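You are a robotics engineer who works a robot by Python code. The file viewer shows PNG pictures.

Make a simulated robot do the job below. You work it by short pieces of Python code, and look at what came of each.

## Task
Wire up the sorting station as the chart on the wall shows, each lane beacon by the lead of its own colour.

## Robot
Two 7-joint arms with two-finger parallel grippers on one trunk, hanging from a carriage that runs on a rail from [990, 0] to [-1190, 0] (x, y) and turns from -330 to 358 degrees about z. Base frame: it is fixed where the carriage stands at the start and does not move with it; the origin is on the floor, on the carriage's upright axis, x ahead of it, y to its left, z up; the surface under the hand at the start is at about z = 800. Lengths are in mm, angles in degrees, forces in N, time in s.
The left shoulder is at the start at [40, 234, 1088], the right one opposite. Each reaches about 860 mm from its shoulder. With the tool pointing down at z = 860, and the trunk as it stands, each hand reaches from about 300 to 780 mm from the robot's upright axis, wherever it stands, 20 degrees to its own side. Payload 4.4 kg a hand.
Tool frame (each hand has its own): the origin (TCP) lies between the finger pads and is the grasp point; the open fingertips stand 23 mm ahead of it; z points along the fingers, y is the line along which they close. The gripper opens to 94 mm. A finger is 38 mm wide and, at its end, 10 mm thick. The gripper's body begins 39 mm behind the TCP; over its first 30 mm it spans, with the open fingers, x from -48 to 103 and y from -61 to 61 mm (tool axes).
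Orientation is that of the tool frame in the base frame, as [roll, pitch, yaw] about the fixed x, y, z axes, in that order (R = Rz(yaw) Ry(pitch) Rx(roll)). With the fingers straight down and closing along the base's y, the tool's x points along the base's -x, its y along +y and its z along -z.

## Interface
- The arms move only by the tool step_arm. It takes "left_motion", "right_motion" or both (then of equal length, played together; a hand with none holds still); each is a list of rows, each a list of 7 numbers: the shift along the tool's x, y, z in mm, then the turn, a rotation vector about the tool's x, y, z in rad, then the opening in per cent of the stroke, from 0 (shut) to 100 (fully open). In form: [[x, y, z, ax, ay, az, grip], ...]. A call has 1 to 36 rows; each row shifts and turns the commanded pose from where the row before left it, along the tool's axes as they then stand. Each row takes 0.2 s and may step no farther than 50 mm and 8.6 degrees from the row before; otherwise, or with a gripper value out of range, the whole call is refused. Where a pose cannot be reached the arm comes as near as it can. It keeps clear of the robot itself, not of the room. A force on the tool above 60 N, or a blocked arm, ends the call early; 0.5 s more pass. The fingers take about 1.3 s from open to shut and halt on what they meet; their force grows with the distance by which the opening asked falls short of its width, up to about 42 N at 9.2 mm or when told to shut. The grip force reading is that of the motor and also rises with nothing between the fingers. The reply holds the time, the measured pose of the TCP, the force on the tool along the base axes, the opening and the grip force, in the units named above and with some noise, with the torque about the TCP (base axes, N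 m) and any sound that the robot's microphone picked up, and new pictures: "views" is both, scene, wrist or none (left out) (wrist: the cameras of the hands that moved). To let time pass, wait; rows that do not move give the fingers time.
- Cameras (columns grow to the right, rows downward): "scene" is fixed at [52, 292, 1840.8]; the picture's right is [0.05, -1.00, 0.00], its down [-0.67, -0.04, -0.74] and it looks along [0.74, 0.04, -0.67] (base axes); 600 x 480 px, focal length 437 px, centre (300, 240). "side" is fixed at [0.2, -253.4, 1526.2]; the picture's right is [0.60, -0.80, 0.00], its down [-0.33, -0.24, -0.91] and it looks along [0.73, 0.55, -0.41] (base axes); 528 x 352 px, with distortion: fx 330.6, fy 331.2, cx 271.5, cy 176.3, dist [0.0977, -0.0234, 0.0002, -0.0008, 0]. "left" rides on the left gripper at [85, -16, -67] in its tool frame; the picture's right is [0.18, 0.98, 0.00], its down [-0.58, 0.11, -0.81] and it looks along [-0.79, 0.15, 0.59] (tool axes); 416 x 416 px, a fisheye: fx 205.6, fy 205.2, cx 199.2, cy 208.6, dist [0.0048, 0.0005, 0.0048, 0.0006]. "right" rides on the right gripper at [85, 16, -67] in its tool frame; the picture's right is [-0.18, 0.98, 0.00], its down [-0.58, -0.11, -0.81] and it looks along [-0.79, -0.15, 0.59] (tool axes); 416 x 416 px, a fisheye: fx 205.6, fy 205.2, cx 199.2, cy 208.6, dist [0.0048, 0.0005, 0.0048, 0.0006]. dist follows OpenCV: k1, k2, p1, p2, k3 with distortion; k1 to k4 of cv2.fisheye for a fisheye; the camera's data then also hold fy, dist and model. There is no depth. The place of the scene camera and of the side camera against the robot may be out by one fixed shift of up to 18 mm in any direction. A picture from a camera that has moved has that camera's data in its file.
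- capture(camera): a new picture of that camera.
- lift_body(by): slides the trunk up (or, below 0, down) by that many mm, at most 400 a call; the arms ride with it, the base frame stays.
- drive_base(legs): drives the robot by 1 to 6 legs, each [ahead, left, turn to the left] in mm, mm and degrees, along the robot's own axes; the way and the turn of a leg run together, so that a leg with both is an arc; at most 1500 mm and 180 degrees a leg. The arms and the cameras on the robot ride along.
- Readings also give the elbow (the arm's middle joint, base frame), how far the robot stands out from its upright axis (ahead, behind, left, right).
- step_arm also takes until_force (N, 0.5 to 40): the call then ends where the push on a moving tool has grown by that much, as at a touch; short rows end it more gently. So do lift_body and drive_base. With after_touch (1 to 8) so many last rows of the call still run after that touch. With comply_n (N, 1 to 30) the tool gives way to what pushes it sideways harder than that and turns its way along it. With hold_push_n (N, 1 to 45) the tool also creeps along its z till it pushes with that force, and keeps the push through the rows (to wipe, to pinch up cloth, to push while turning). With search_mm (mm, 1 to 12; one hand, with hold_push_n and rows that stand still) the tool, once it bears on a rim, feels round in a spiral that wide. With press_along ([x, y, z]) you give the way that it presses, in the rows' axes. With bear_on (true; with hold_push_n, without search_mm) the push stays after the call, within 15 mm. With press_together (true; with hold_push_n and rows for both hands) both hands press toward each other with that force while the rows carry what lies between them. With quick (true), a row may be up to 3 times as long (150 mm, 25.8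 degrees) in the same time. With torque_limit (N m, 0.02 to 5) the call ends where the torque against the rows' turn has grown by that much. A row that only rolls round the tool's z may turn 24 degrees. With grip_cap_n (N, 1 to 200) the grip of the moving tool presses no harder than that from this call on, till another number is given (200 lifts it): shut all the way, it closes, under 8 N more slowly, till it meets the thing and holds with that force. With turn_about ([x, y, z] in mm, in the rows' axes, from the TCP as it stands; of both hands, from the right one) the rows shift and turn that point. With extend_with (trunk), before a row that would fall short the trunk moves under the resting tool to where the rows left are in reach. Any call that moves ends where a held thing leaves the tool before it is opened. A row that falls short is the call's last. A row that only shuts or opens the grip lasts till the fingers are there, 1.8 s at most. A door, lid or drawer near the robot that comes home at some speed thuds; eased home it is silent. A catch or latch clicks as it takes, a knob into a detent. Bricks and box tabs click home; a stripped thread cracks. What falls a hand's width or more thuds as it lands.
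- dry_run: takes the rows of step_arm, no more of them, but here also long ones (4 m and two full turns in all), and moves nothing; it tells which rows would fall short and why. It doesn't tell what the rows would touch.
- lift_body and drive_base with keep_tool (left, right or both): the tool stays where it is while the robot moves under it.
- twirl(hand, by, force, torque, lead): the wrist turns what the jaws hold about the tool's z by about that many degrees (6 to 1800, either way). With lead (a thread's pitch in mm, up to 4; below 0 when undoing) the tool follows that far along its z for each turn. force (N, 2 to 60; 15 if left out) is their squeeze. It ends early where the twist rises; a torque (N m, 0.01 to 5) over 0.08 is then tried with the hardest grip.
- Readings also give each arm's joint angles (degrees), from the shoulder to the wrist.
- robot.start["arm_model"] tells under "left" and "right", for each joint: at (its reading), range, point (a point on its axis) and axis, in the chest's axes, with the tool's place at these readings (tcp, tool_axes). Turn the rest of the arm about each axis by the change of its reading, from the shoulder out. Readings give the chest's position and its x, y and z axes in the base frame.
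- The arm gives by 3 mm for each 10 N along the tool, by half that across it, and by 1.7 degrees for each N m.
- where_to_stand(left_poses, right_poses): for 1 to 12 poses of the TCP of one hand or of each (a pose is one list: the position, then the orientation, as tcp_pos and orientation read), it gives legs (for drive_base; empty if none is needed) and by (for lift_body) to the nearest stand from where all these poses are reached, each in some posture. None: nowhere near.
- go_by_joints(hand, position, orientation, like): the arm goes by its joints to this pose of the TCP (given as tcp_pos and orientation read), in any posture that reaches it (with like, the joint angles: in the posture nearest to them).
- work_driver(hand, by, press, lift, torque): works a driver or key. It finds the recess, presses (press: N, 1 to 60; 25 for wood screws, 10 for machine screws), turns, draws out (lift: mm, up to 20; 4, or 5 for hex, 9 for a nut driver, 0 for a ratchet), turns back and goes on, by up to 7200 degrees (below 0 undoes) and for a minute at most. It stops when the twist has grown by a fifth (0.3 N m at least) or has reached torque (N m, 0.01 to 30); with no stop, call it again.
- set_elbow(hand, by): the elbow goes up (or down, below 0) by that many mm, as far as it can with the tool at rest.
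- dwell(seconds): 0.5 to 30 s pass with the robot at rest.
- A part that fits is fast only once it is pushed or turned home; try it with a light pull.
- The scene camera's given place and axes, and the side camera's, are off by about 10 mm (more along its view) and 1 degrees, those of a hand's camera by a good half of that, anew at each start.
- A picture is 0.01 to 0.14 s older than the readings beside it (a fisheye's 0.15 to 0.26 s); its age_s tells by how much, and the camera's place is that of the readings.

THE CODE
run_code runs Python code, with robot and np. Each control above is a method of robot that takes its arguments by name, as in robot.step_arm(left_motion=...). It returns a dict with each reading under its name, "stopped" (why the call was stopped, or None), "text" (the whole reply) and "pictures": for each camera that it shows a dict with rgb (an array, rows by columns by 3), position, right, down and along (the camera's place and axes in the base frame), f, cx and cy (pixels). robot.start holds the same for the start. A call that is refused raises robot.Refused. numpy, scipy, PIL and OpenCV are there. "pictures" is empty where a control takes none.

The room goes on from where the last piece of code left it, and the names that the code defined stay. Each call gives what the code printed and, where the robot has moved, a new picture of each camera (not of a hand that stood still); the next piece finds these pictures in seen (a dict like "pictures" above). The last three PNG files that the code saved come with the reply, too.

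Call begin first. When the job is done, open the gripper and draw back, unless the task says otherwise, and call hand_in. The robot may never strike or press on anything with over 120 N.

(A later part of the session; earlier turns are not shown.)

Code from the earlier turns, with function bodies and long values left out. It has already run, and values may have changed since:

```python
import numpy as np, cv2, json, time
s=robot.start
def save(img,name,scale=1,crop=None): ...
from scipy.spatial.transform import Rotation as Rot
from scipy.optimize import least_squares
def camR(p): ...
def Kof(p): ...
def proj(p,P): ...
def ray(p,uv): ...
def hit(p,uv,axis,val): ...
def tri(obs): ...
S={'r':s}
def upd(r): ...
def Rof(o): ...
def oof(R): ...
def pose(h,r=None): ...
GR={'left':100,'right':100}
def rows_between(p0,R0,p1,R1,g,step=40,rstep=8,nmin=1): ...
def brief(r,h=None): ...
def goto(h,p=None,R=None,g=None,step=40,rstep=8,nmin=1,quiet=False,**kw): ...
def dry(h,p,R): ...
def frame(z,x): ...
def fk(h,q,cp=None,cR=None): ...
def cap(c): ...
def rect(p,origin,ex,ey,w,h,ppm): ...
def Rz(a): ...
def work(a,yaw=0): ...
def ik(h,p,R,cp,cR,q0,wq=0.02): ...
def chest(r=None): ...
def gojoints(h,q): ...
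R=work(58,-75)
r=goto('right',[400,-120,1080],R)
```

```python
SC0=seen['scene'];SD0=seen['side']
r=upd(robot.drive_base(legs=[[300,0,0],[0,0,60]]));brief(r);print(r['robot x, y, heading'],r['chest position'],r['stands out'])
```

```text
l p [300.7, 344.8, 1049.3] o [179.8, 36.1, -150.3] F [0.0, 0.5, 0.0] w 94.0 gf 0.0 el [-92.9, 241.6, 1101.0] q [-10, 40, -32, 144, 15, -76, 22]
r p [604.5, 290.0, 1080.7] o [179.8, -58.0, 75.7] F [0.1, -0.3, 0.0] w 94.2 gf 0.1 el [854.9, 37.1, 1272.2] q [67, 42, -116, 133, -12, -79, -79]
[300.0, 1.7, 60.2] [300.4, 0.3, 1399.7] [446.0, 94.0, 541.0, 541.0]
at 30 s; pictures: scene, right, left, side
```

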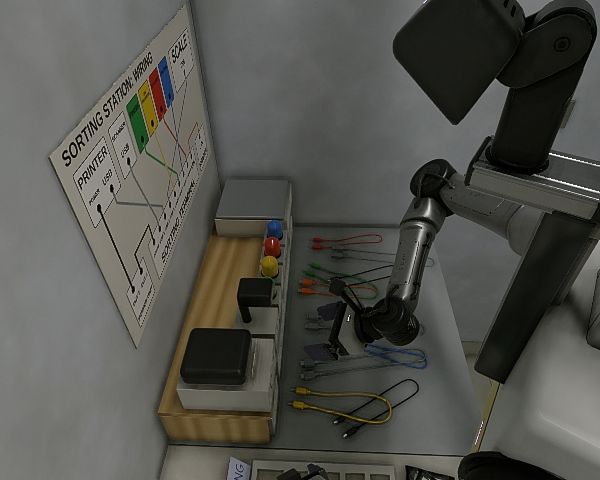

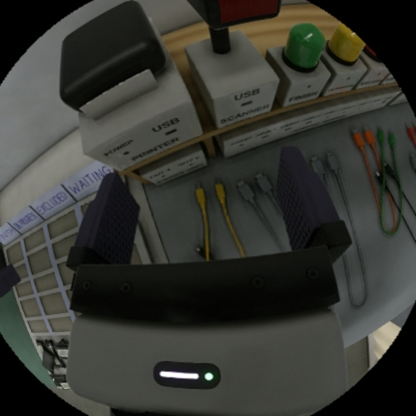

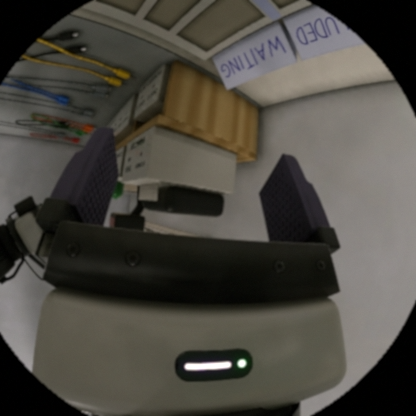

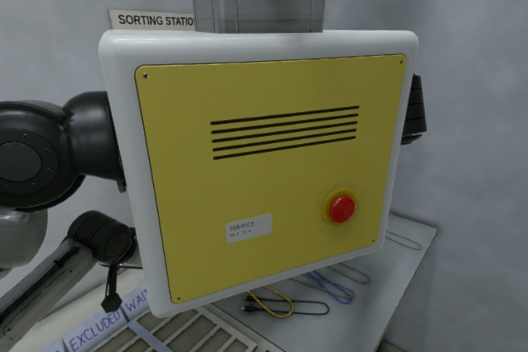

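```python
pL,RL=pose('left')
print(dry('left',[100,280,1090],Rz(30)@RL)['text'])
r=goto('left',[100,280,1090],Rz(30)@RL)
r=goto('right',[560,220,1020],work(70,5))
def drive_x(x,hd=None,**kw):
    cp,cR=chest(); h0=np.degrees(np.arctan2(cR[1,0],cR[0,0])); x0=S['r']['robot x, y, heading'][0];h0=S['r']['robot x, y, heading'][2]
    d=x-x0;legs=[]
    if abs(d)>3: legs.append([d*np.cos(np.radians(h0)),-d*np.sin(np.radians(h0)),0])
    if hd is not None and abs(hd-h0)>1: legs.append([0,0,hd-h0])
    r=upd(robot.drive_base(legs=[list(map(float,l)) for l in legs],**kw));brief(r);print(r['robot x, y, heading'],r['chest position'],r['stands out']);return r
r=drive_x(520)
```

```text
left hand would fall short: row 1, 2, 3, 4, 5 (row 1: joint 4 at its end (1 is at the shoulder); short by 40.0 mm and 5.0 degrees; the last pose is in reach with the trunk moved by 100.0 mm; with extend_with the robot looks for a place from which the rows are in reach)
l p [295.9, 343.3, 1048.5] o [179.7, 36.1, -149.8] F [0.2, -0.1, 0.2] w 94.0 gf 0.1 el [-99.6, 238.9, 1103.6] q [-11, 40, -31, 144, 14, -75, 22]
r p [560.1, 219.6, 1019.4] o [179.9, -70.3, 95.6] F [0.1, -0.6, 0.3] w 94.2 gf 0.1 el [850.5, -22.1, 1222.8] q [54, 47, -125, 129, -51, -64, -74]
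l p [514.9, 343.8, 1049.5] o [179.7, 36.0, -149.9] F [-0.2, 0.2, -0.6] w 94.0 gf 0.0 el [120.1, 239.0, 1104.8] q [-11, 40, -31, 144, 14, -75, 22]
r p [778.8, 221.7, 1020.1] o [179.9, -70.2, 95.2] F [-0.3, 0.4, 0.3] w 94.2 gf 0.0 el [1068.7, -22.4, 1224.6] q [54, 47, -125, 129, -50, -64, -74]
[515.8, -0.6, 60.4] [519.2, -0.1, 1399.1] [376.0, 94.0, 544.0, 569.0]
at 33 s; pictures: scene, right, left, side
```

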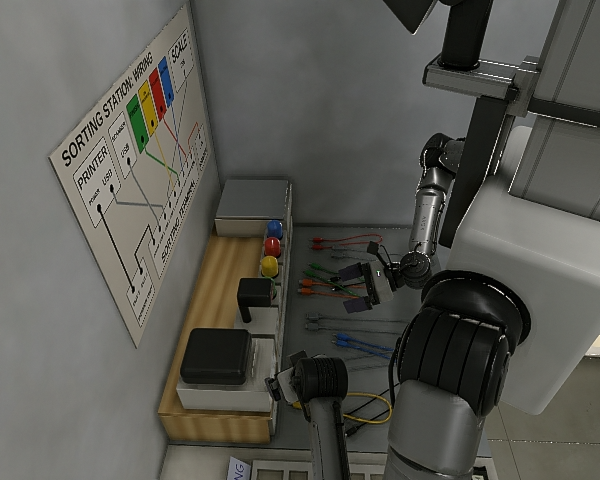

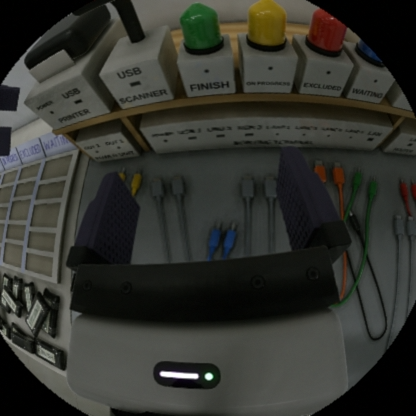

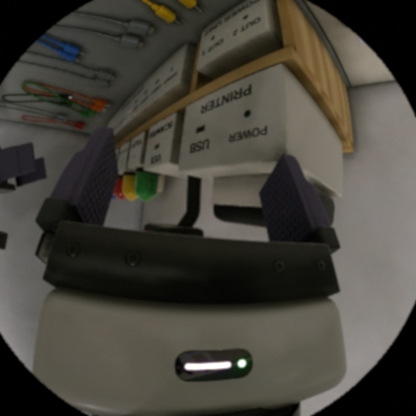

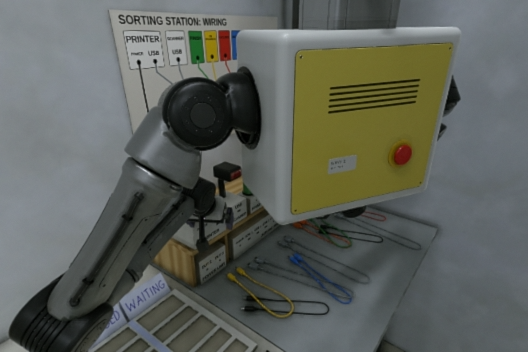

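```python
class Halt(Exception): pass
def goto(h,p=None,R=None,g=None,step=40,rstep=8,nmin=1,quiet=False,check=True,allow_stop=False,**kw):
    p0,R0=pose(h)
    if g is not None: GR[h]=g
    p=p0 if p is None else np.array(p,float); R=R0 if R is None else R
    rows=rows_between(p0,R0,p,R,GR[h],step,rstep,nmin)
    if check and (np.linalg.norm(p-p0)>25 or Rot.from_matrix(R0.T@R).magnitude()>0.1):
        t=dry(h,p,R)['text']
        if 'every row' not in t: raise Halt(t)
    for i in range(0,len(rows),36):
        r=upd(robot.step_arm(**{h+'_motion':rows[i:i+36]},**kw))
        if r['stopped']: break
    if not quiet or r['stopped']: brief(r,h)
    if r['stopped'] and not allow_stop: raise Halt(r['stopped'])
    return r
r=upd(robot.lift_body(by=100));brief(r)
pL,RL=pose('left')
goto('left',[380,330,1060],RL)
goto('left',[100,300,1090],Rz(60)@RL)
```

```text
l p [515.9, 344.9, 1148.9] o [179.7, 36.0, -149.9] F [0.1, -0.2, 0.0] w 94.0 gf 0.0 el [119.5, 242.1, 1201.1] q [-11, 40, -31, 144, 15, -76, 22]
r p [779.4, 219.0, 1119.3] o [179.8, -70.2, 95.3] F [-0.1, -0.3, -0.2] w 94.2 gf 0.1 el [1069.2, -21.3, 1325.1] q [54, 47, -125, 129, -50, -64, -74]
l p [376.8, 329.2, 1061.1] o [179.8, 36.1, -149.9] F [0.6, 0.5, 0.4] w 94.0 gf 0.1 el [7.4, 198.1, 1320.1] q [-42, 57, -17, 134, 9, -38, 27]
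l p [102.7, 299.3, 1089.3] o [179.6, 35.9, -89.9] F [0.7, 0.2, -0.5] w 94.0 gf 0.1 el [156.7, -109.0, 1291.7] q [-60, 0, 48, 128, 45, -46, -8]
at 39 s; pictures: scene, right, left, side
```

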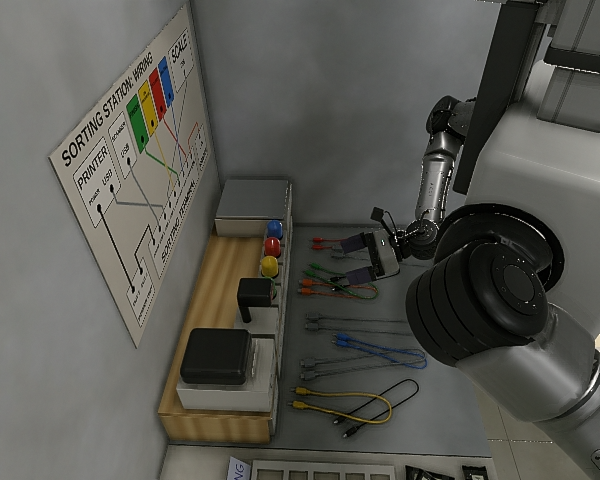

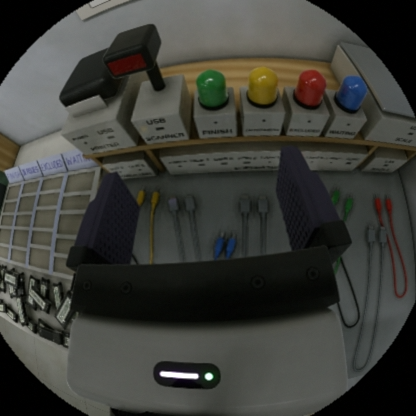

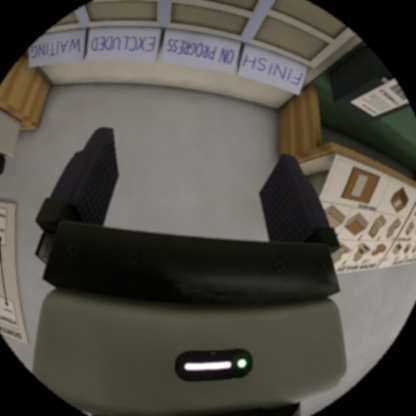

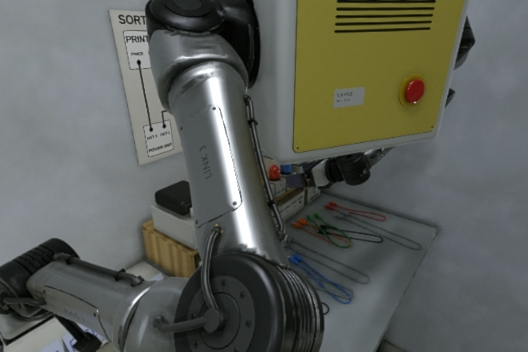

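```python
r=upd(robot.lift_body(by=-110));brief(r)
goto('right',[760,250,960],work(78))
for i in range(4):
    p=cap('right');print(p['position'],p['along'],p['age_s'])
V=[]
def snap(h='right',n=1):
    ps=[cap(h) for i in range(n)]
    p=dict(ps[-1])
    if n>1:
        p['rgb']=np.mean([q['rgb'].astype(float) for q in ps],0).round().astype(np.uint8)
        for k in('position','right','down','along'): p[k]=np.mean([q[k] for q in ps],0)
    p['hand']=h;p['width']=S['r'][h+'_width'];p['q']=S['r'][h+'_joint angles']
    V.append(p);return p
p=snap(n=4)
save(p['rgb'],'a.png',3)
```

```text
l p [103.0, 300.8, 979.1] o [179.6, 36.0, -89.9] F [0.4, -0.2, -0.4] w 94.0 gf 0.0 el [156.5, -109.2, 1185.3] q [-60, 0, 48, 128, 45, -46, -8]
r p [778.9, 219.8, 1010.8] o [179.8, -70.2, 95.4] F [-0.2, 0.4, 0.2] w 94.2 gf 0.1 el [1069.5, -24.8, 1215.7] q [54, 47, -124, 129, -50, -64, -74]
r p [759.5, 250.0, 959.1] o [179.9, -78.1, 89.9] F [-0.2, 0.1, -0.7] w 94.2 gf 0.0 el [1024.3, -1.0, 1156.8] q [45, 38, -120, 115, -59, -71, -67]
[ 775.3  203.4 1056.1] [-0.15  0.42 -0.9 ] 0.235
[ 775.3  203.4 1056.1] [-0.15  0.42 -0.9 ] 0.235
[ 775.3  203.4 1056.1] [-0.15  0.42 -0.9 ] 0.235
[ 775.3  203.4 1056.1] [-0.15  0.42 -0.9 ] 0.235
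at 42 s; pictures: scene, right, left, side, a.png
```

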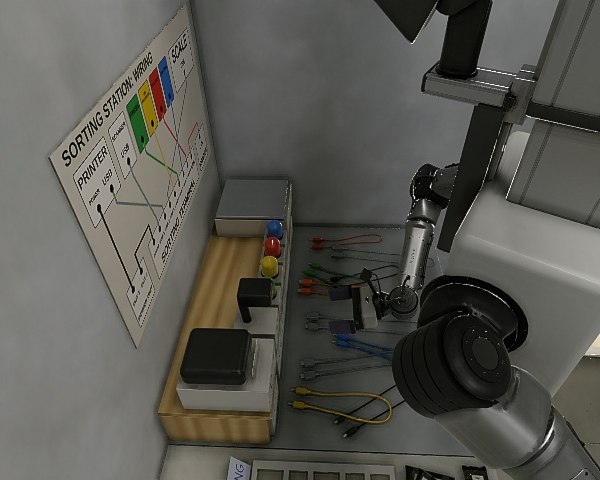

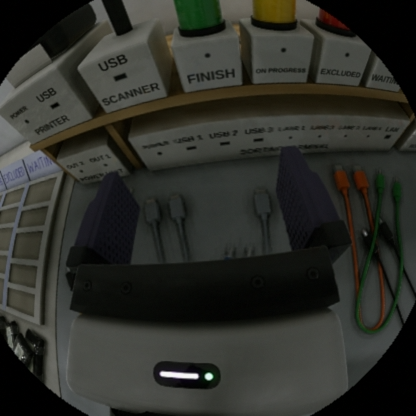

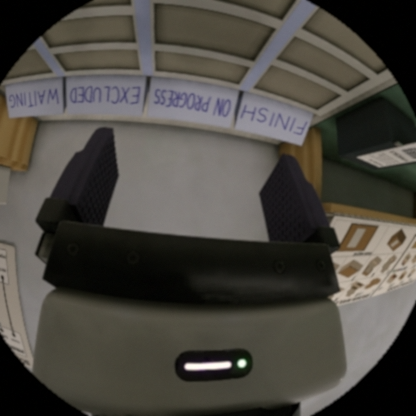

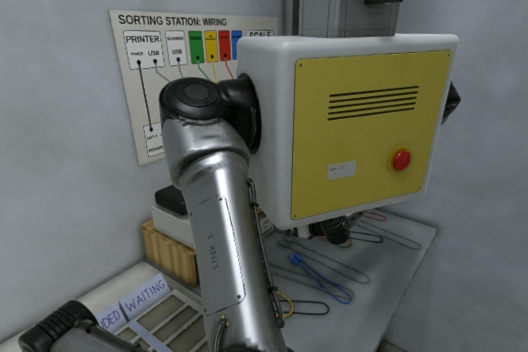

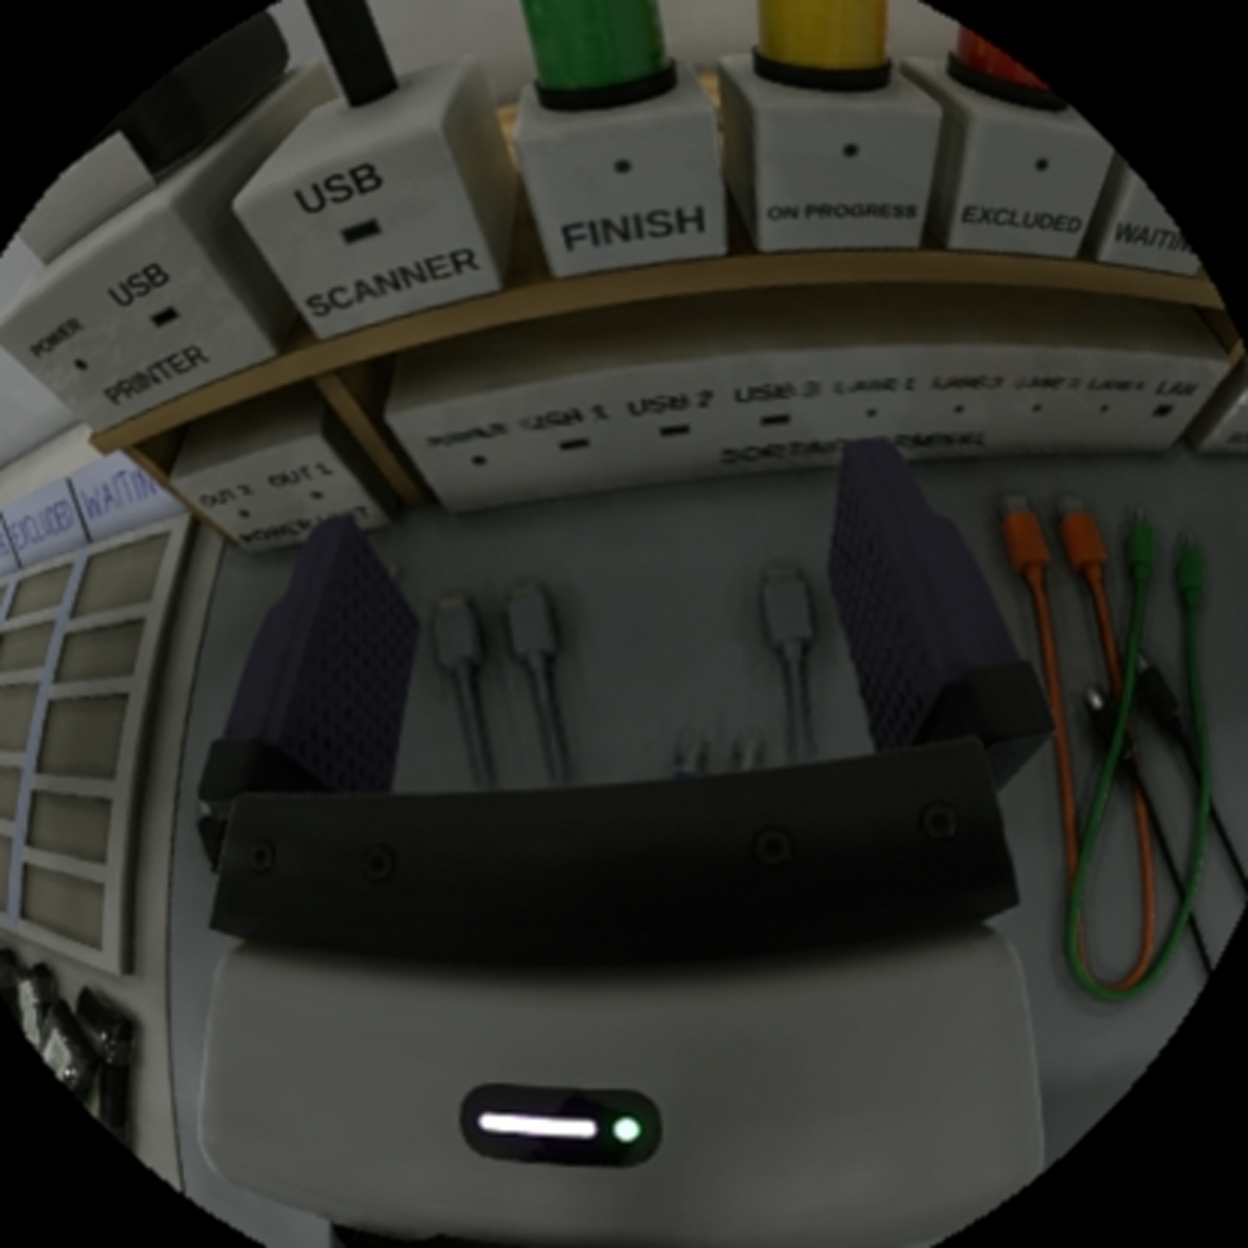

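```python
def bright(img,g=None):
    f=img.astype(float)
    if g is None: g=235/np.percentile(f.max(2)[f.max(2)>5],99)
    return np.clip(255*(np.clip(f*g,0,255)/255)**0.85,0,255).astype(np.uint8)
for x,y,z,a,yaw in [(640,280,930,88,0),(560,280,930,88,0),(720,290,925,90,0),(800,290,925,90,0),(880,290,925,90,0),(960,290,925,90,0),(1040,290,925,90,0)]:
    try:
        goto('right',[x,y,z],work(a,yaw)); upd(robot.dwell(seconds=0.5)); snap()
    except Halt as e: print(e);break
ims=[bright(rect(p,[480,388,1040],[1,0,0],[0,0,-1],760,230,2)) for p in [V[2],V[4],V[-1]]]
save(np.vstack(ims),'a.png')
```

```text
r p [640.7, 279.8, 930.3] o [-176.4, -87.7, 86.6] F [0.9, 0.0, 0.1] w 94.2 gf 0.0 el [922.3, 48.9, 1086.5] q [36, 19, -118, 99, -67, -78, -68]
r p [559.7, 279.3, 930.3] o [170.7, -87.9, 99.3] F [-0.6, -1.2, 0.6] w 94.2 gf 0.0 el [857.4, 60.9, 1062.5] q [31, 8, -117, 93, -65, -82, -73]
r p [720.0, 289.9, 922.2] o [-58.3, -89.5, -32.0] F [-0.6, -0.1, -1.0] w 94.2 gf 0.0 el [967.3, 37.9, 1114.7] q [41, 26, -119, 97, -70, -76, -57]
r p [801.0, 289.3, 925.9] o [47.5, -89.6, -137.3] F [0.5, 0.2, 0.5] w 94.2 gf 0.1 el [1014.0, 20.3, 1146.3] q [46, 34, -121, 97, -73, -72, -49]
r p [881.3, 290.8, 924.7] o [-139.0, -89.7, 49.4] F [-0.9, -0.9, 0.2] w 94.2 gf 0.1 el [1041.5, 3.2, 1181.0] q [50, 40, -122, 93, -77, -68, -38]
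r p [959.5, 288.7, 925.2] o [23.8, -89.7, -113.7] F [-1.1, 0.4, 0.4] w 94.2 gf 0.1 el [1061.1, -11.8, 1204.0] q [53, 44, -124, 86, -82, -66, -26]
r p [1041.0, 289.6, 924.6] o [-20.7, -90.0, -69.2] F [0.0, 0.1, 0.6] w 94.2 gf 0.0 el [1071.9, -24.2, 1213.4] q [54, 47, -122, 76, -89, -62, -12]
at 52 s; pictures: scene, right, side, a.png
```

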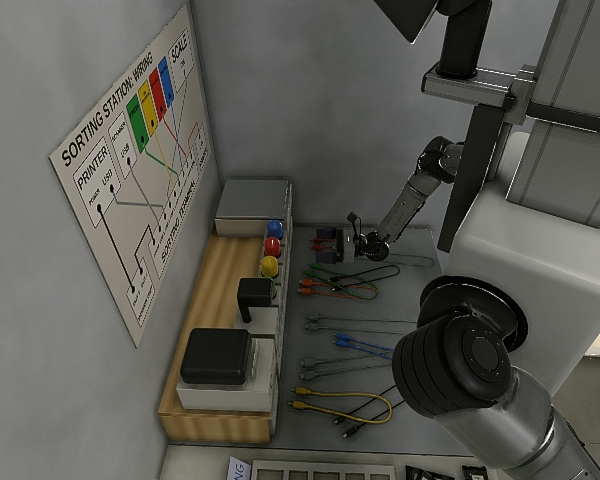

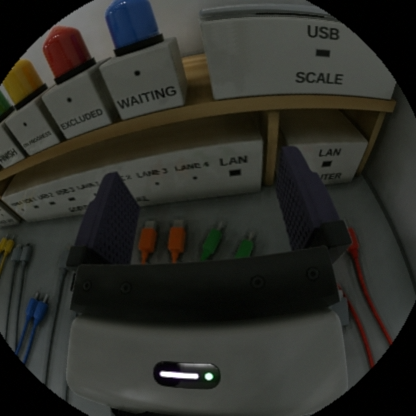

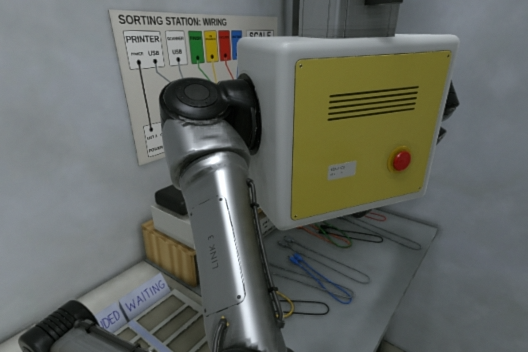

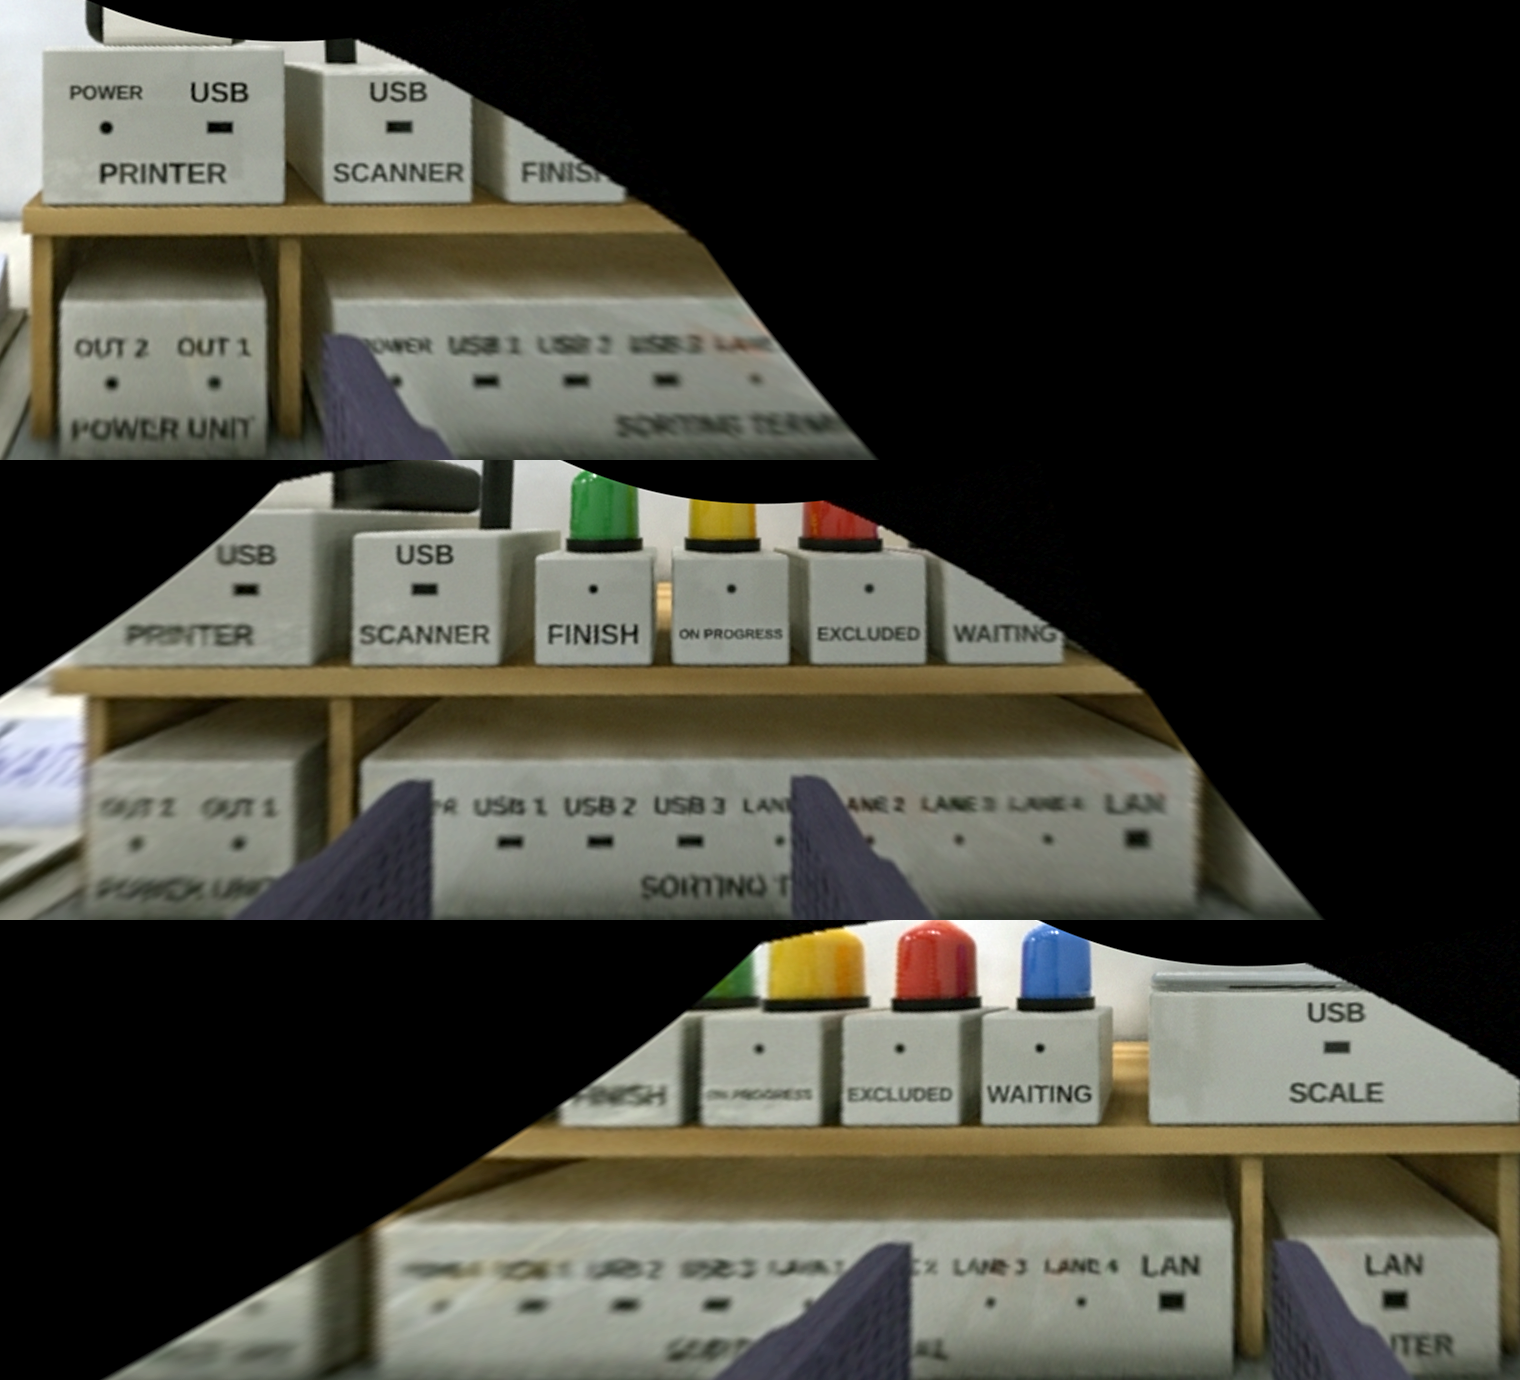

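```python
t0=time.time();A=[];Rs=[]
for i in range(10):
    r=upd(robot.dwell(seconds=0.5));p,R=pose('right');A.append(np.r_[p,r['right_force'],r['right_joint angles'],r['chest position']]);Rs.append(R)
A=np.array(A);print(A.mean(0),A.std(0),time.time()-t0)
Rm=Rot.from_matrix(Rs).mean();print(np.degrees((Rm.inv()*Rot.from_matrix(Rs)).as_rotvec()).std(0))
pc=cap('right');p,R=pose('right');print(R.T@(pc['position']-p),R.T@camR(pc))
SK0={'OUT2':(538,378,856),'OUT1':(587,378,856),'TPOW':(673,378,856),'USB1':(716,378,856),'USB2':(759,378,856),'USB3':(801,378,856),'L1':(843,378,856),'L2':(886,378,856),'L3':(928,378,856),'L4':(970,378,856),'TLAN':(1013,378,856),'RLAN':(1170,378,856)}
obs=[(V[2],proj(V[2],[480+398/2,388,1040-127/2])[0]),(V[4],proj(V[4],[480+424/2,388,1040-(589-460)/2])[0])];print(tri(obs))
obs=[(V[2],proj(V[2],[480+666/2,388,1040-380/2])[0]),(V[4],proj(V[4],[480+690/2,388,1040-(841-460)/2])[0]),(V[-1],proj(V[-1],[480+716/2,388,1040-(1304-920)/2])[0])];print(tri(obs))
obs=[(V[4],proj(V[4],[480+869/2,388,1040-(589-460)/2])[0]),(V[-1],proj(V[-1],[480+900/2,388,1040-(1048-920)/2])[0])];print(tri(obs))
```

```text
[1040.5   289.4   924.4     0.1    -0.26    0.04   53.8    47.1  -122.     76.6   -89.2   -62.3   -12.39  517.9     0.   1387.1 ] [0.   0.   0.   0.54 0.5  0.53 0.   0.   0.   0.   0.   0.   0.03 0.   0.   0.  ] 3.7678773403167725
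[0.05 0.05 0.03]
[ 85.47  15.17 -65.51] [[-0.18 -0.58 -0.79]
 [ 0.98 -0.11 -0.15]
 [ 0.   -0.81  0.59]]
(array([684.81, 397.58, 973.8 ]), [0.36956881755751875, 0.3440406732519268])
(array([826.02, 397.3 , 839.98]), [0.4438523424968372, 0.4504111102989889, 0.5784863861147426])
(array([921.32, 399.3 , 973.36]), [0.30968357711482236, 0.2724780345349151])
at 58 s; pictures: scene, right, side
```

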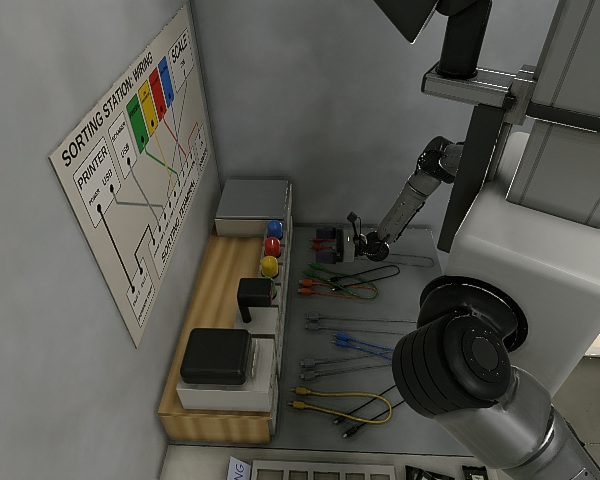

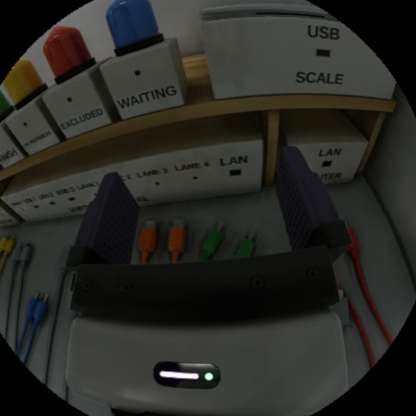

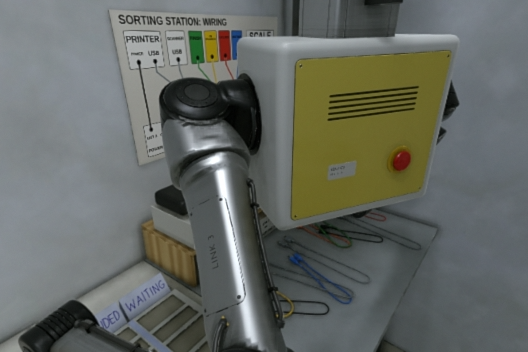

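```python
EST={}
def est_reset(h):
    p=np.array(S['r'][h+'_tcp_pos'],float);R=Rof(S['r'][h+'_orientation']);EST[h]=dict(p=p,R=R,vp=0.8**2,vr=0.2**2)
for h in('left','right'): est_reset(h)
RES=[]
def reading(h,r=None):
    r=r or S['r']; return np.array(r[h+'_tcp_pos'],float),Rof(r[h+'_orientation'])
def pose(h): return EST[h]['p'].copy(),EST[h]['R'].copy()
def run_rows(h,rows,free=True,**kw):
    e=EST[h];p,R=e['p'].copy(),e['R'].copy();L=0;An=0
    for row in rows:
        p=p+R@np.array(row[:3]);R=R@Rot.from_rotvec(row[3:6]).as_matrix();L+=np.linalg.norm(row[:3]);An+=np.degrees(np.linalg.norm(row[3:6]))
    r=upd(robot.step_arm(**{h+'_motion':rows},**kw));GR[h]=rows[-1][6]
    pm,Rm=reading(h);dp=pm-p;dr=Rot.from_matrix(R.T@Rm).as_rotvec()
    RES.append(np.r_[L,An,dp,np.degrees(dr)])
    if r['stopped'] or not free or np.linalg.norm(dp)>4.5 or np.degrees(np.linalg.norm(dr))>1.5:
        est_reset(h)
    elif L+An>0.01:
        e['vp']+=0.2**2+(0.003*L)**2+(0.02*An)**2;e['vr']+=0.05**2+(0.003*An)**2+(0.0005*L)**2
        k=e['vp']/(e['vp']+0.8**2);e['p']=p+k*dp;e['vp']*=1-k
        k=e['vr']/(e['vr']+0.2**2);e['R']=R@Rot.from_rotvec(k*dr).as_matrix();e['vr']*=1-k
    return r
def goto(h,p=None,R=None,g=None,step=40,rstep=8,nmin=1,quiet=False,check=True,allow_stop=False,settle=2,**kw):
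    p0,R0=pose(h)
    if g is not None: GR[h]=g
    p=p0 if p is None else np.array(p,float); R=R0 if R is None else R
    rows=rows_between(p0,R0,p,R,GR[h],step,rstep,nmin)
    if check and (np.linalg.norm(p-p0)>25 or Rot.from_matrix(R0.T@R).magnitude()>0.1):
        t=dry(h,p,R)['text']
        if 'every row' not in t: raise Halt(t)
    if 'until_force' not in kw: rows+= [[0,0,0,0,0,0,GR[h]]]*settle
    for i in range(0,len(rows),36):
        r=run_rows(h,rows[i:i+36],**kw)
        if r['stopped']: break
    if not quiet or r['stopped']: brief(r,h)
    if r['stopped'] and not allow_stop: raise Halt(r['stopped'])
    return r
CAM={}
for h,sg in(('right',1),('left',-1)):
    p0=s['pictures'][h];R0=Rof(s[h+'_orientation'])
    Rc=np.array([[-0.1837*sg,0.983,0],[-0.5816,-0.1089*sg,-0.8061],[-0.7924,-0.1479*sg,0.5918]]).T
    u,_,vt=np.linalg.svd(Rc);CAM[h]=dict(t=np.array([85,16*sg,-67.]),R=u@vt)
def setcam(p):
    c=CAM[p['hand']];p['position']=p['tp']+p['tR']@c['t'];M=p['tR']@c['R'];p['right'],p['down'],p['along']=M[:,0],M[:,1],M[:,2];return p
for p in V:
    p['tR']=camR(p)@CAM['right']['R'].T;p['tp']=p['position']-p['tR']@CAM['right']['t'];p['sig']=0.9
def snap(h='right',keep=True):
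    p=dict(cap(h));p['hand']=h;p['width']=S['r'][h+'_width'];p['q']=S['r'][h+'_joint angles']
    p['tp'],p['tR']=pose(h);p['sig']=np.sqrt(EST[h]['vp']+0.1);setcam(p)
    if keep: V.append(p)
    return p
def roll(R,a): return R@Rz(a)
for P,R in [((1100,300,915),work(90,0)),((1090,270,915),work(75,-15)),((1000,300,900),work(70,10)),((930,280,960),roll(work(90,0),30)),((860,280,960),roll(work(95,-20),-30)),((850,300,880),work(60,0)),((780,290,1000),work(90,25)),((720,300,880),work(60,0)),((650,280,940),roll(work(85,-15),25)),((600,300,890),work(65,15)),((560,300,1010),work(80,0))]:
    try: goto('right',P,R,quiet=True);snap()
    except Halt as e: print(P,e)
print(np.array(RES));brief(S['r'])
```

```text
[[ 61.16   0.28  -1.4    0.8    0.4    0.6   -0.    -0.  ]
 [ 31.8   21.4    0.3    1.    -0.2   -0.17  -0.2    0.24]
 [ 96.02  25.57  -0.5   -0.8    1.3    0.02   0.2    0.1 ]
 [ 93.63  38.55   0.8    0.2    0.7    0.31   0.05  -0.2 ]
 [ 70.5   63.91  -1.    -0.7    0.    -0.06  -0.02   0.17]
 [ 83.11  46.99  -0.5    0.5   -0.6   -0.11   0.1   -0.05]
 [139.5   38.86  -0.1    0.6   -1.6   -0.1   -0.18  -0.09]
 [133.53  38.77  -1.    -0.9    0.1    0.24   0.1    0.15]
 [ 93.69  40.99   1.3    1.     0.2    0.02   0.07  -0.15]
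 [ 73.98  47.78   0.2   -1.4   -0.1    0.08  -0.2   -0.09]
 [126.6   21.3   -1.     0.8    1.1    0.02  -0.3    0.23]]
l p [101.9, 301.6, 980.7] o [179.6, 36.0, -89.9] F [0.0, 0.0, 1.2] w 94.0 gf 0.1 el [158.1, -110.5, 1182.5] q [-60, 0, 48, 128, 45, -46, -8]
r p [559.0, 300.8, 1011.1] o [-178.7, -79.7, 88.7] F [0.1, 0.1, -0.6] w 94.2 gf 0.1 el [876.4, 65.1, 1069.2] q [32, 11, -107, 110, -52, -79, -91]
at 75 s; pictures: scene, right, side
```

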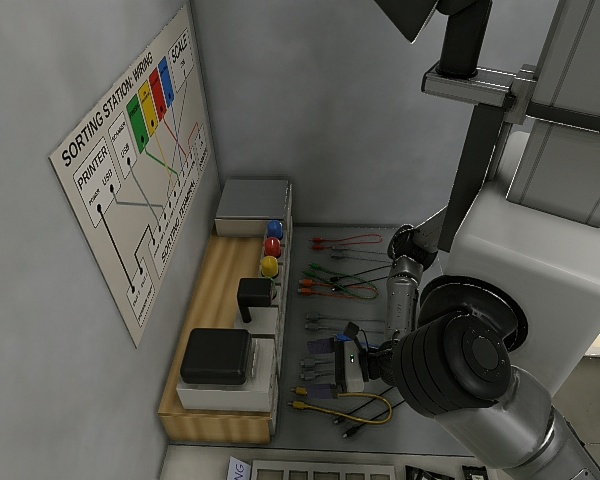

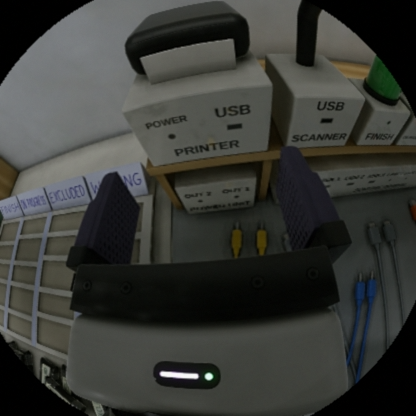

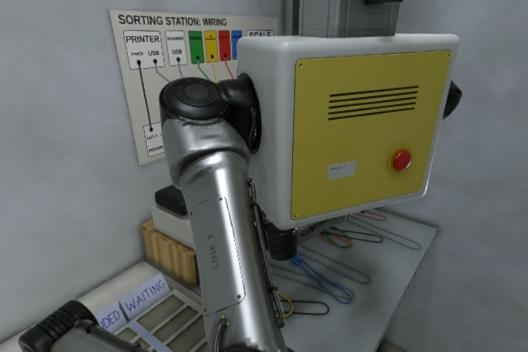

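```python
SK={k:np.array([x,398.,840.]) for k,x in dict(OUT2=532,OUT1=586,TPOW=683,USB1=730,USB2=778,USB3=826,L1=873,L2=920,L3=968,L4=1015,TLAN=1062,RLAN=1184).items()}
SK.update({k:np.array([x,398.,974.]) for k,x in dict(PPOW=530,PUSB=590,SUSB=685,GRN=774,YEL=847,RED=921,BLU=995,SCALE=1154).items()})
from scipy import ndimage as ndi
def findsock(p,P,win=11,ppm=4):
    uv=proj(p,P)[0]
    if np.hypot(uv[0]-199,uv[1]-208)>212 or not(6<uv[0]<410 and 6<uv[1]<410): return None
    im=rect(p,[P[0]-win,P[1],P[2]+win],[1,0,0],[0,0,-1],2*win,2*win,ppm).astype(float)
    g=im.mean(2);bg=np.percentile(g,70)
    border=np.r_[im[-1],im[:,0],im[:,-1]]
    bgr=border.mean(1)
    if np.percentile(bgr,4)<0.72*bg or (border.max(1)-border.min(1)).mean()>0.2*bg: return None
    gs=ndi.gaussian_filter(g,1.5);c=int(win*ppm);rr=int(5*ppm)
    sub=gs[c-rr:c+rr,c-rr:c+rr];iy,ix=np.unravel_index(sub.argmin(),sub.shape);iy+=c-rr;ix+=c-rr
    mn=gs[iy,ix]
    if mn>0.72*bg: return None
    lab,n=ndi.label(gs<bg-0.4*(bg-mn));m=lab==lab[iy,ix]
    if m[0].any() or m[-1].any() or m[:,0].any() or m[:,-1].any(): return None
    m2=ndi.binary_dilation(m,iterations=3);w=np.clip((bg-g)/(0.7*(bg-mn))-0.1,0,1)*m2
    cy,cx=ndi.center_of_mass(w)
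    Q=np.array([P[0]-win+cx/ppm,P[1],P[2]+win-cy/ppm])
    return proj(p,Q)[0],Q,m.sum()/ppm**2
def collect(views):
    O=[]
    for i in views:
        for k,P in SK.items():
            f=findsock(V[i],P)
            if f is not None: O.append((i,k,f[0]))
    return O
CAM0={h:dict(t=CAM[h]['t'].copy(),R=CAM[h]['R'].copy()) for h in CAM}
def bundle(O,h='right'):
    ks=sorted({o[1] for o in O});vs=sorted({o[0] for o in O});nk=len(ks)
    byv={i:([ks.index(o[1]) for o in O if o[0]==i],np.array([o[2] for o in O if o[0]==i])) for i in vs}
    def unpack(x):
        return CAM0[h]['t']+x[:3],CAM0[h]['R']@Rot.from_rotvec(np.radians(x[3:6])).as_matrix(),x[6:6+3*nk].reshape(-1,3),x[6+3*nk:].reshape(-1,6)
    def f(x):
        t,Rc,P,D=unpack(x);res=[x[:3]/5,x[3:6]/0.8]
        for j,i in enumerate(vs):
            p=V[i];tR=p['tR']@Rot.from_rotvec(np.radians(D[j,3:])).as_matrix();M=tR@Rc
            q=dict(p,position=p['tp']+D[j,:3]+tR@t,right=M[:,0],down=M[:,1],along=M[:,2])
            res+=[((proj(q,P[byv[i][0]])-byv[i][1])/0.25).ravel(),D[j,:3]/p['sig'],D[j,3:]/0.15]
        return np.concatenate(res)
    x0=np.r_[np.zeros(6),np.array([SK[k] for k in ks]).ravel(),np.zeros(6*len(vs))]
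    o=least_squares(f,x0,loss='soft_l1',f_scale=2,max_nfev=30)
    t,Rc,P,D=unpack(o.x);cov=np.linalg.inv(o.jac.T@o.jac)
    print('cam',o.x[:6],'sd',np.sqrt(np.diag(cov))[:6],'rms',np.sqrt(np.mean(o.fun**2)),len(O),'Dsd',D.std(0))
    CAM[h]=dict(t=t,R=Rc)
    for k,Pk in zip(ks,P): SK[k]=Pk
    for p in V: setcam(p)
    return D
for it in range(2):
    O=collect(range(len(V)));D=bundle(O)
for k in SK: print(k,SK[k],sum(o[1]==k for o in O))
```

```text
cam [ 4.15 -0.44  0.53 -0.02  0.02  0.3 ] sd [0.76 0.74 0.84 0.15 0.08 0.08] rms 0.4906534114173083 183 Dsd [0.59 1.07 0.75 0.15 0.12 0.08]
cam [ 4.16 -0.43  0.55  0.01  0.04  0.3 ] sd [0.74 0.74 0.83 0.14 0.08 0.07] rms 0.47714662727151486 200 Dsd [0.61 1.06 0.71 0.14 0.11 0.09]
OUT2 [532.08 397.84 842.91] 9
OUT1 [586.18 397.73 843.11] 11
TPOW [682.26 397.79 843.15] 13
USB1 [730.38 397.78 843.14] 15
USB2 [778.27 397.81 843.07] 17
USB3 [826.3  397.79 843.09] 14
L1 [874.28 397.79 843.02] 14
L2 [922.3  397.85 842.97] 10
L3 [970.42 397.9  842.91] 10
L4 [1018.5   397.99  842.81] 12
TLAN [1066.63  397.98  842.76] 9
RLAN [1185.56  397.35  843.34] 4
PPOW [529.43 398.01 978.  ] 7
PUSB [589.51 398.08 977.93] 8
SUSB [684.55 398.03 977.87] 10
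GRN [774.53 398.01 977.81] 10
YEL [848.56 397.87 977.86] 9
RED [922.54 397.96 977.88] 8
BLU [996.65 398.14 977.87] 7
SCALE [1155.39  398.4   977.83] 3
at 75 s; pictures: none, as the robot has not moved
```

```python
ims=[]
for k in ['PUSB','SUSB']:
    goto('right',[SK[k][0]-30,352,905],work(92),quiet=True);p=snap()
    ims.append(bright(rect(p,SK[k]+[-15,0,10],[1,0,0],[0,0,-1],30,20,16),2.2))
    if k=='PUSB': ims.append(bright(rect(p,SK['PPOW']+[-15,0,10],[1,0,0],[0,0,-1],30,20,16),2.2))
save(np.hstack(ims),'a.png')
```

```text
at 78 s; pictures: scene, right, side, a.png
```

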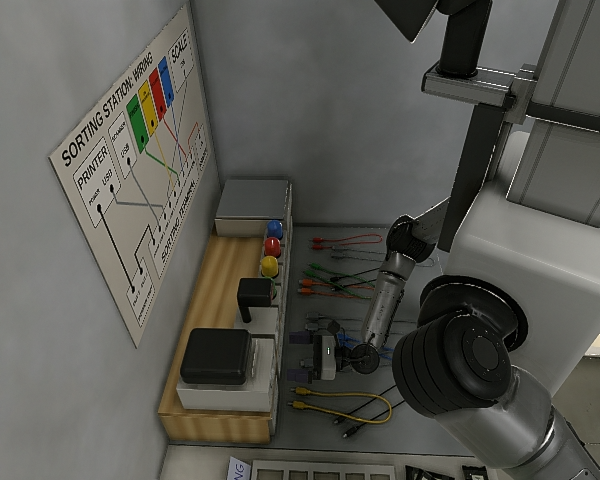

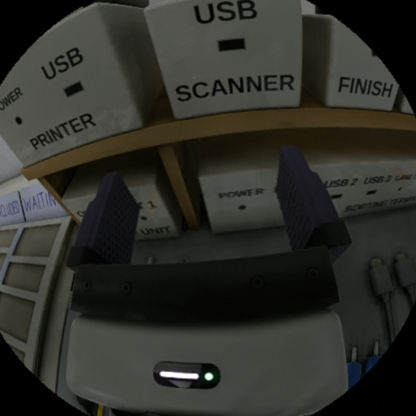

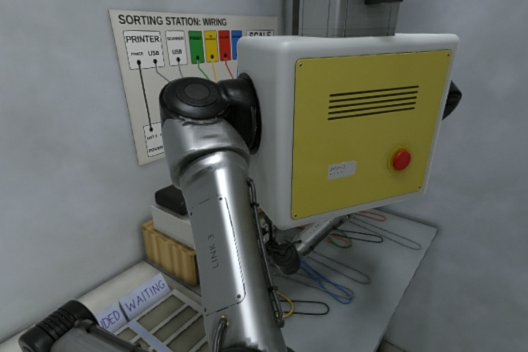

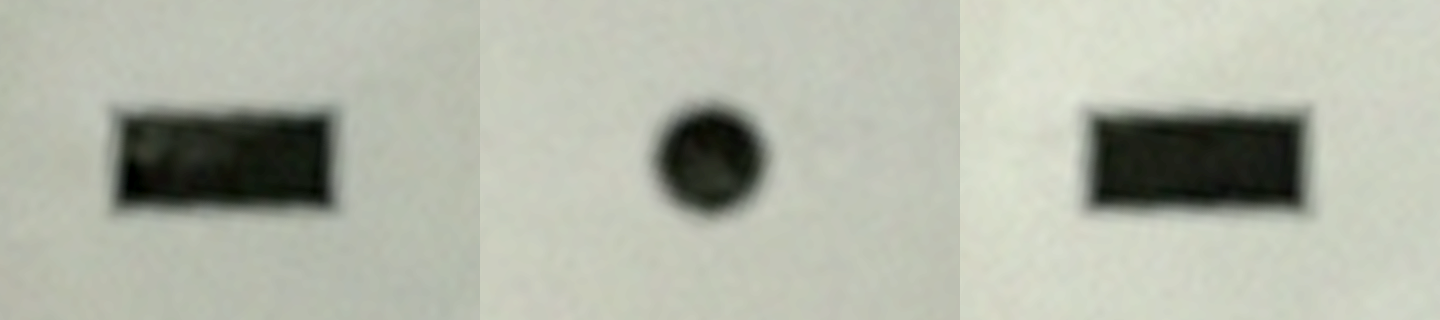

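```python
goto('right',[660,300,905],work(70),quiet=True)
TV={}
for x,y in [(590,290),(540,170),(690,280),(800,270),(1010,290),(1080,240),(1150,270)]:
    goto('right',[x,y,865],work(58),quiet=True);TV[(x,y)]=snap()
brief(S['r'],'right')
def top(p,x0,y1,w,h,z=806,ppm=4): return rect(p,[x0,y1,z],[1,0,0],[0,-1,0],w,h,ppm)
ims=[bright(top(p,k[0]-55,k[1]+85,110,130,ppm=3.5)) for k,p in TV.items()]
ims.append(ims[0]*0)
save(np.vstack([np.hstack(ims[:4]),np.hstack(ims[4:])]),'a.png')
```

```text
r p [1150.3, 268.8, 863.8] o [-179.9, -58.3, 89.9] F [1.2, -1.6, 0.3] w 94.2 gf 0.2 el [1074.6, -32.7, 1223.4] q [54, 50, -115, 61, -114, -27, 17]
at 90 s; pictures: scene, right, side, a.png
```

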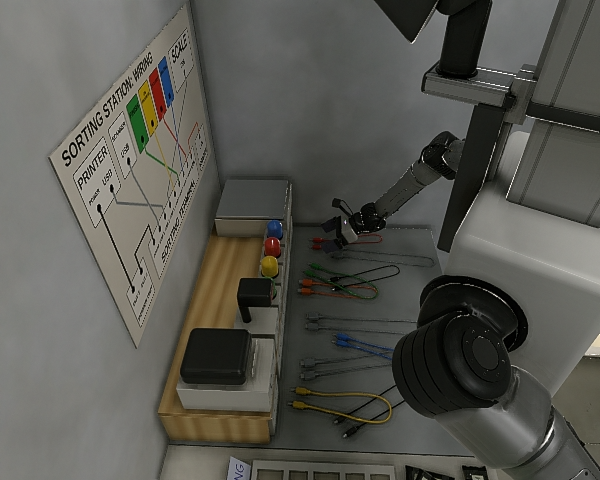

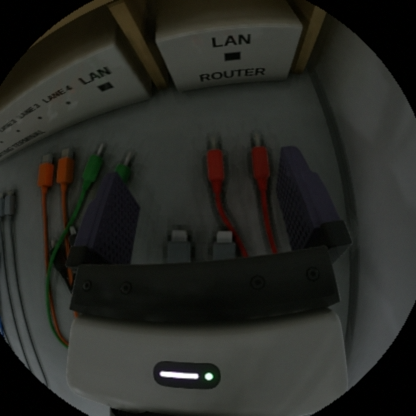

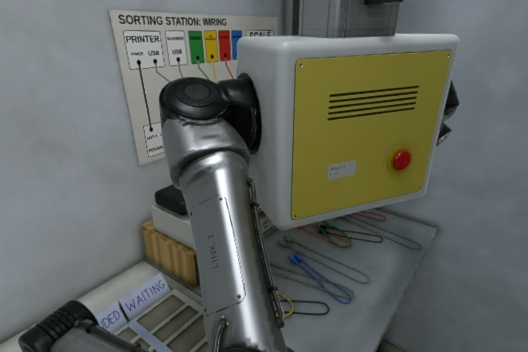

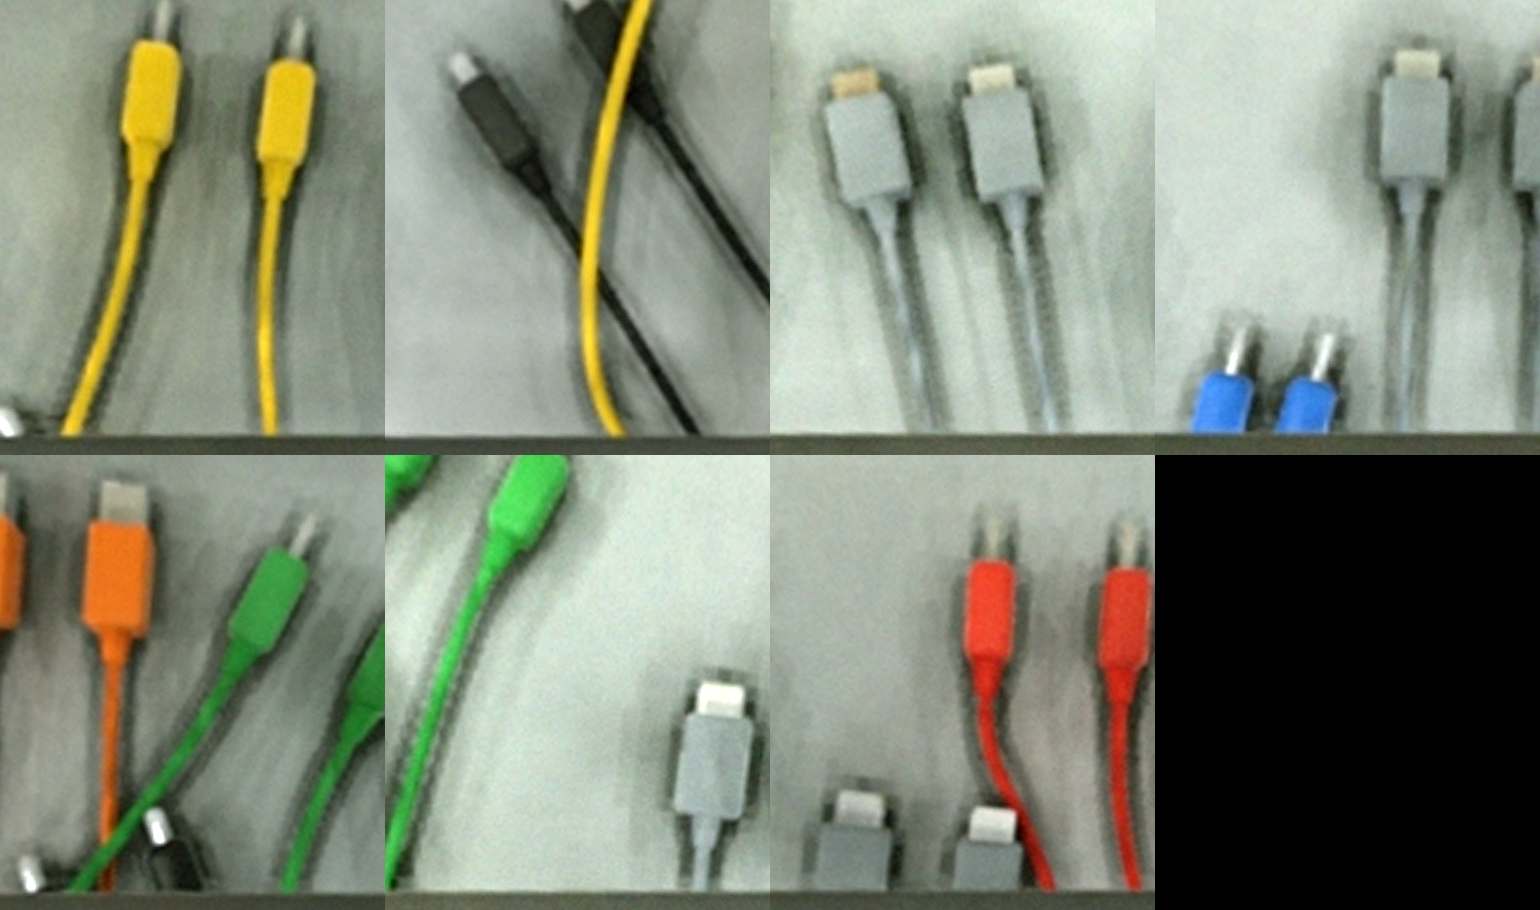

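```python
goto('right',[720,230,930],work(58),g=20)
est_reset('left')
RLo=frame([0.98,0,-0.2],[0,0,1])
for R_ in [RLo,frame([0.98,0,-0.2],[0,-1,0])]:
    print(dry('left',[400,250,1000],R_)['text'])
```

```text
r p [718.9, 231.1, 928.7] o [-179.8, -58.0, 89.8] F [-0.2, -0.6, -0.2] w 19.3 gf 0.1 el [1003.3, -15.5, 1127.1] q [38, 36, -111, 119, -36, -66, -86]
every row is in reach
every row is in reach
at 93 s; pictures: scene, right, side
```

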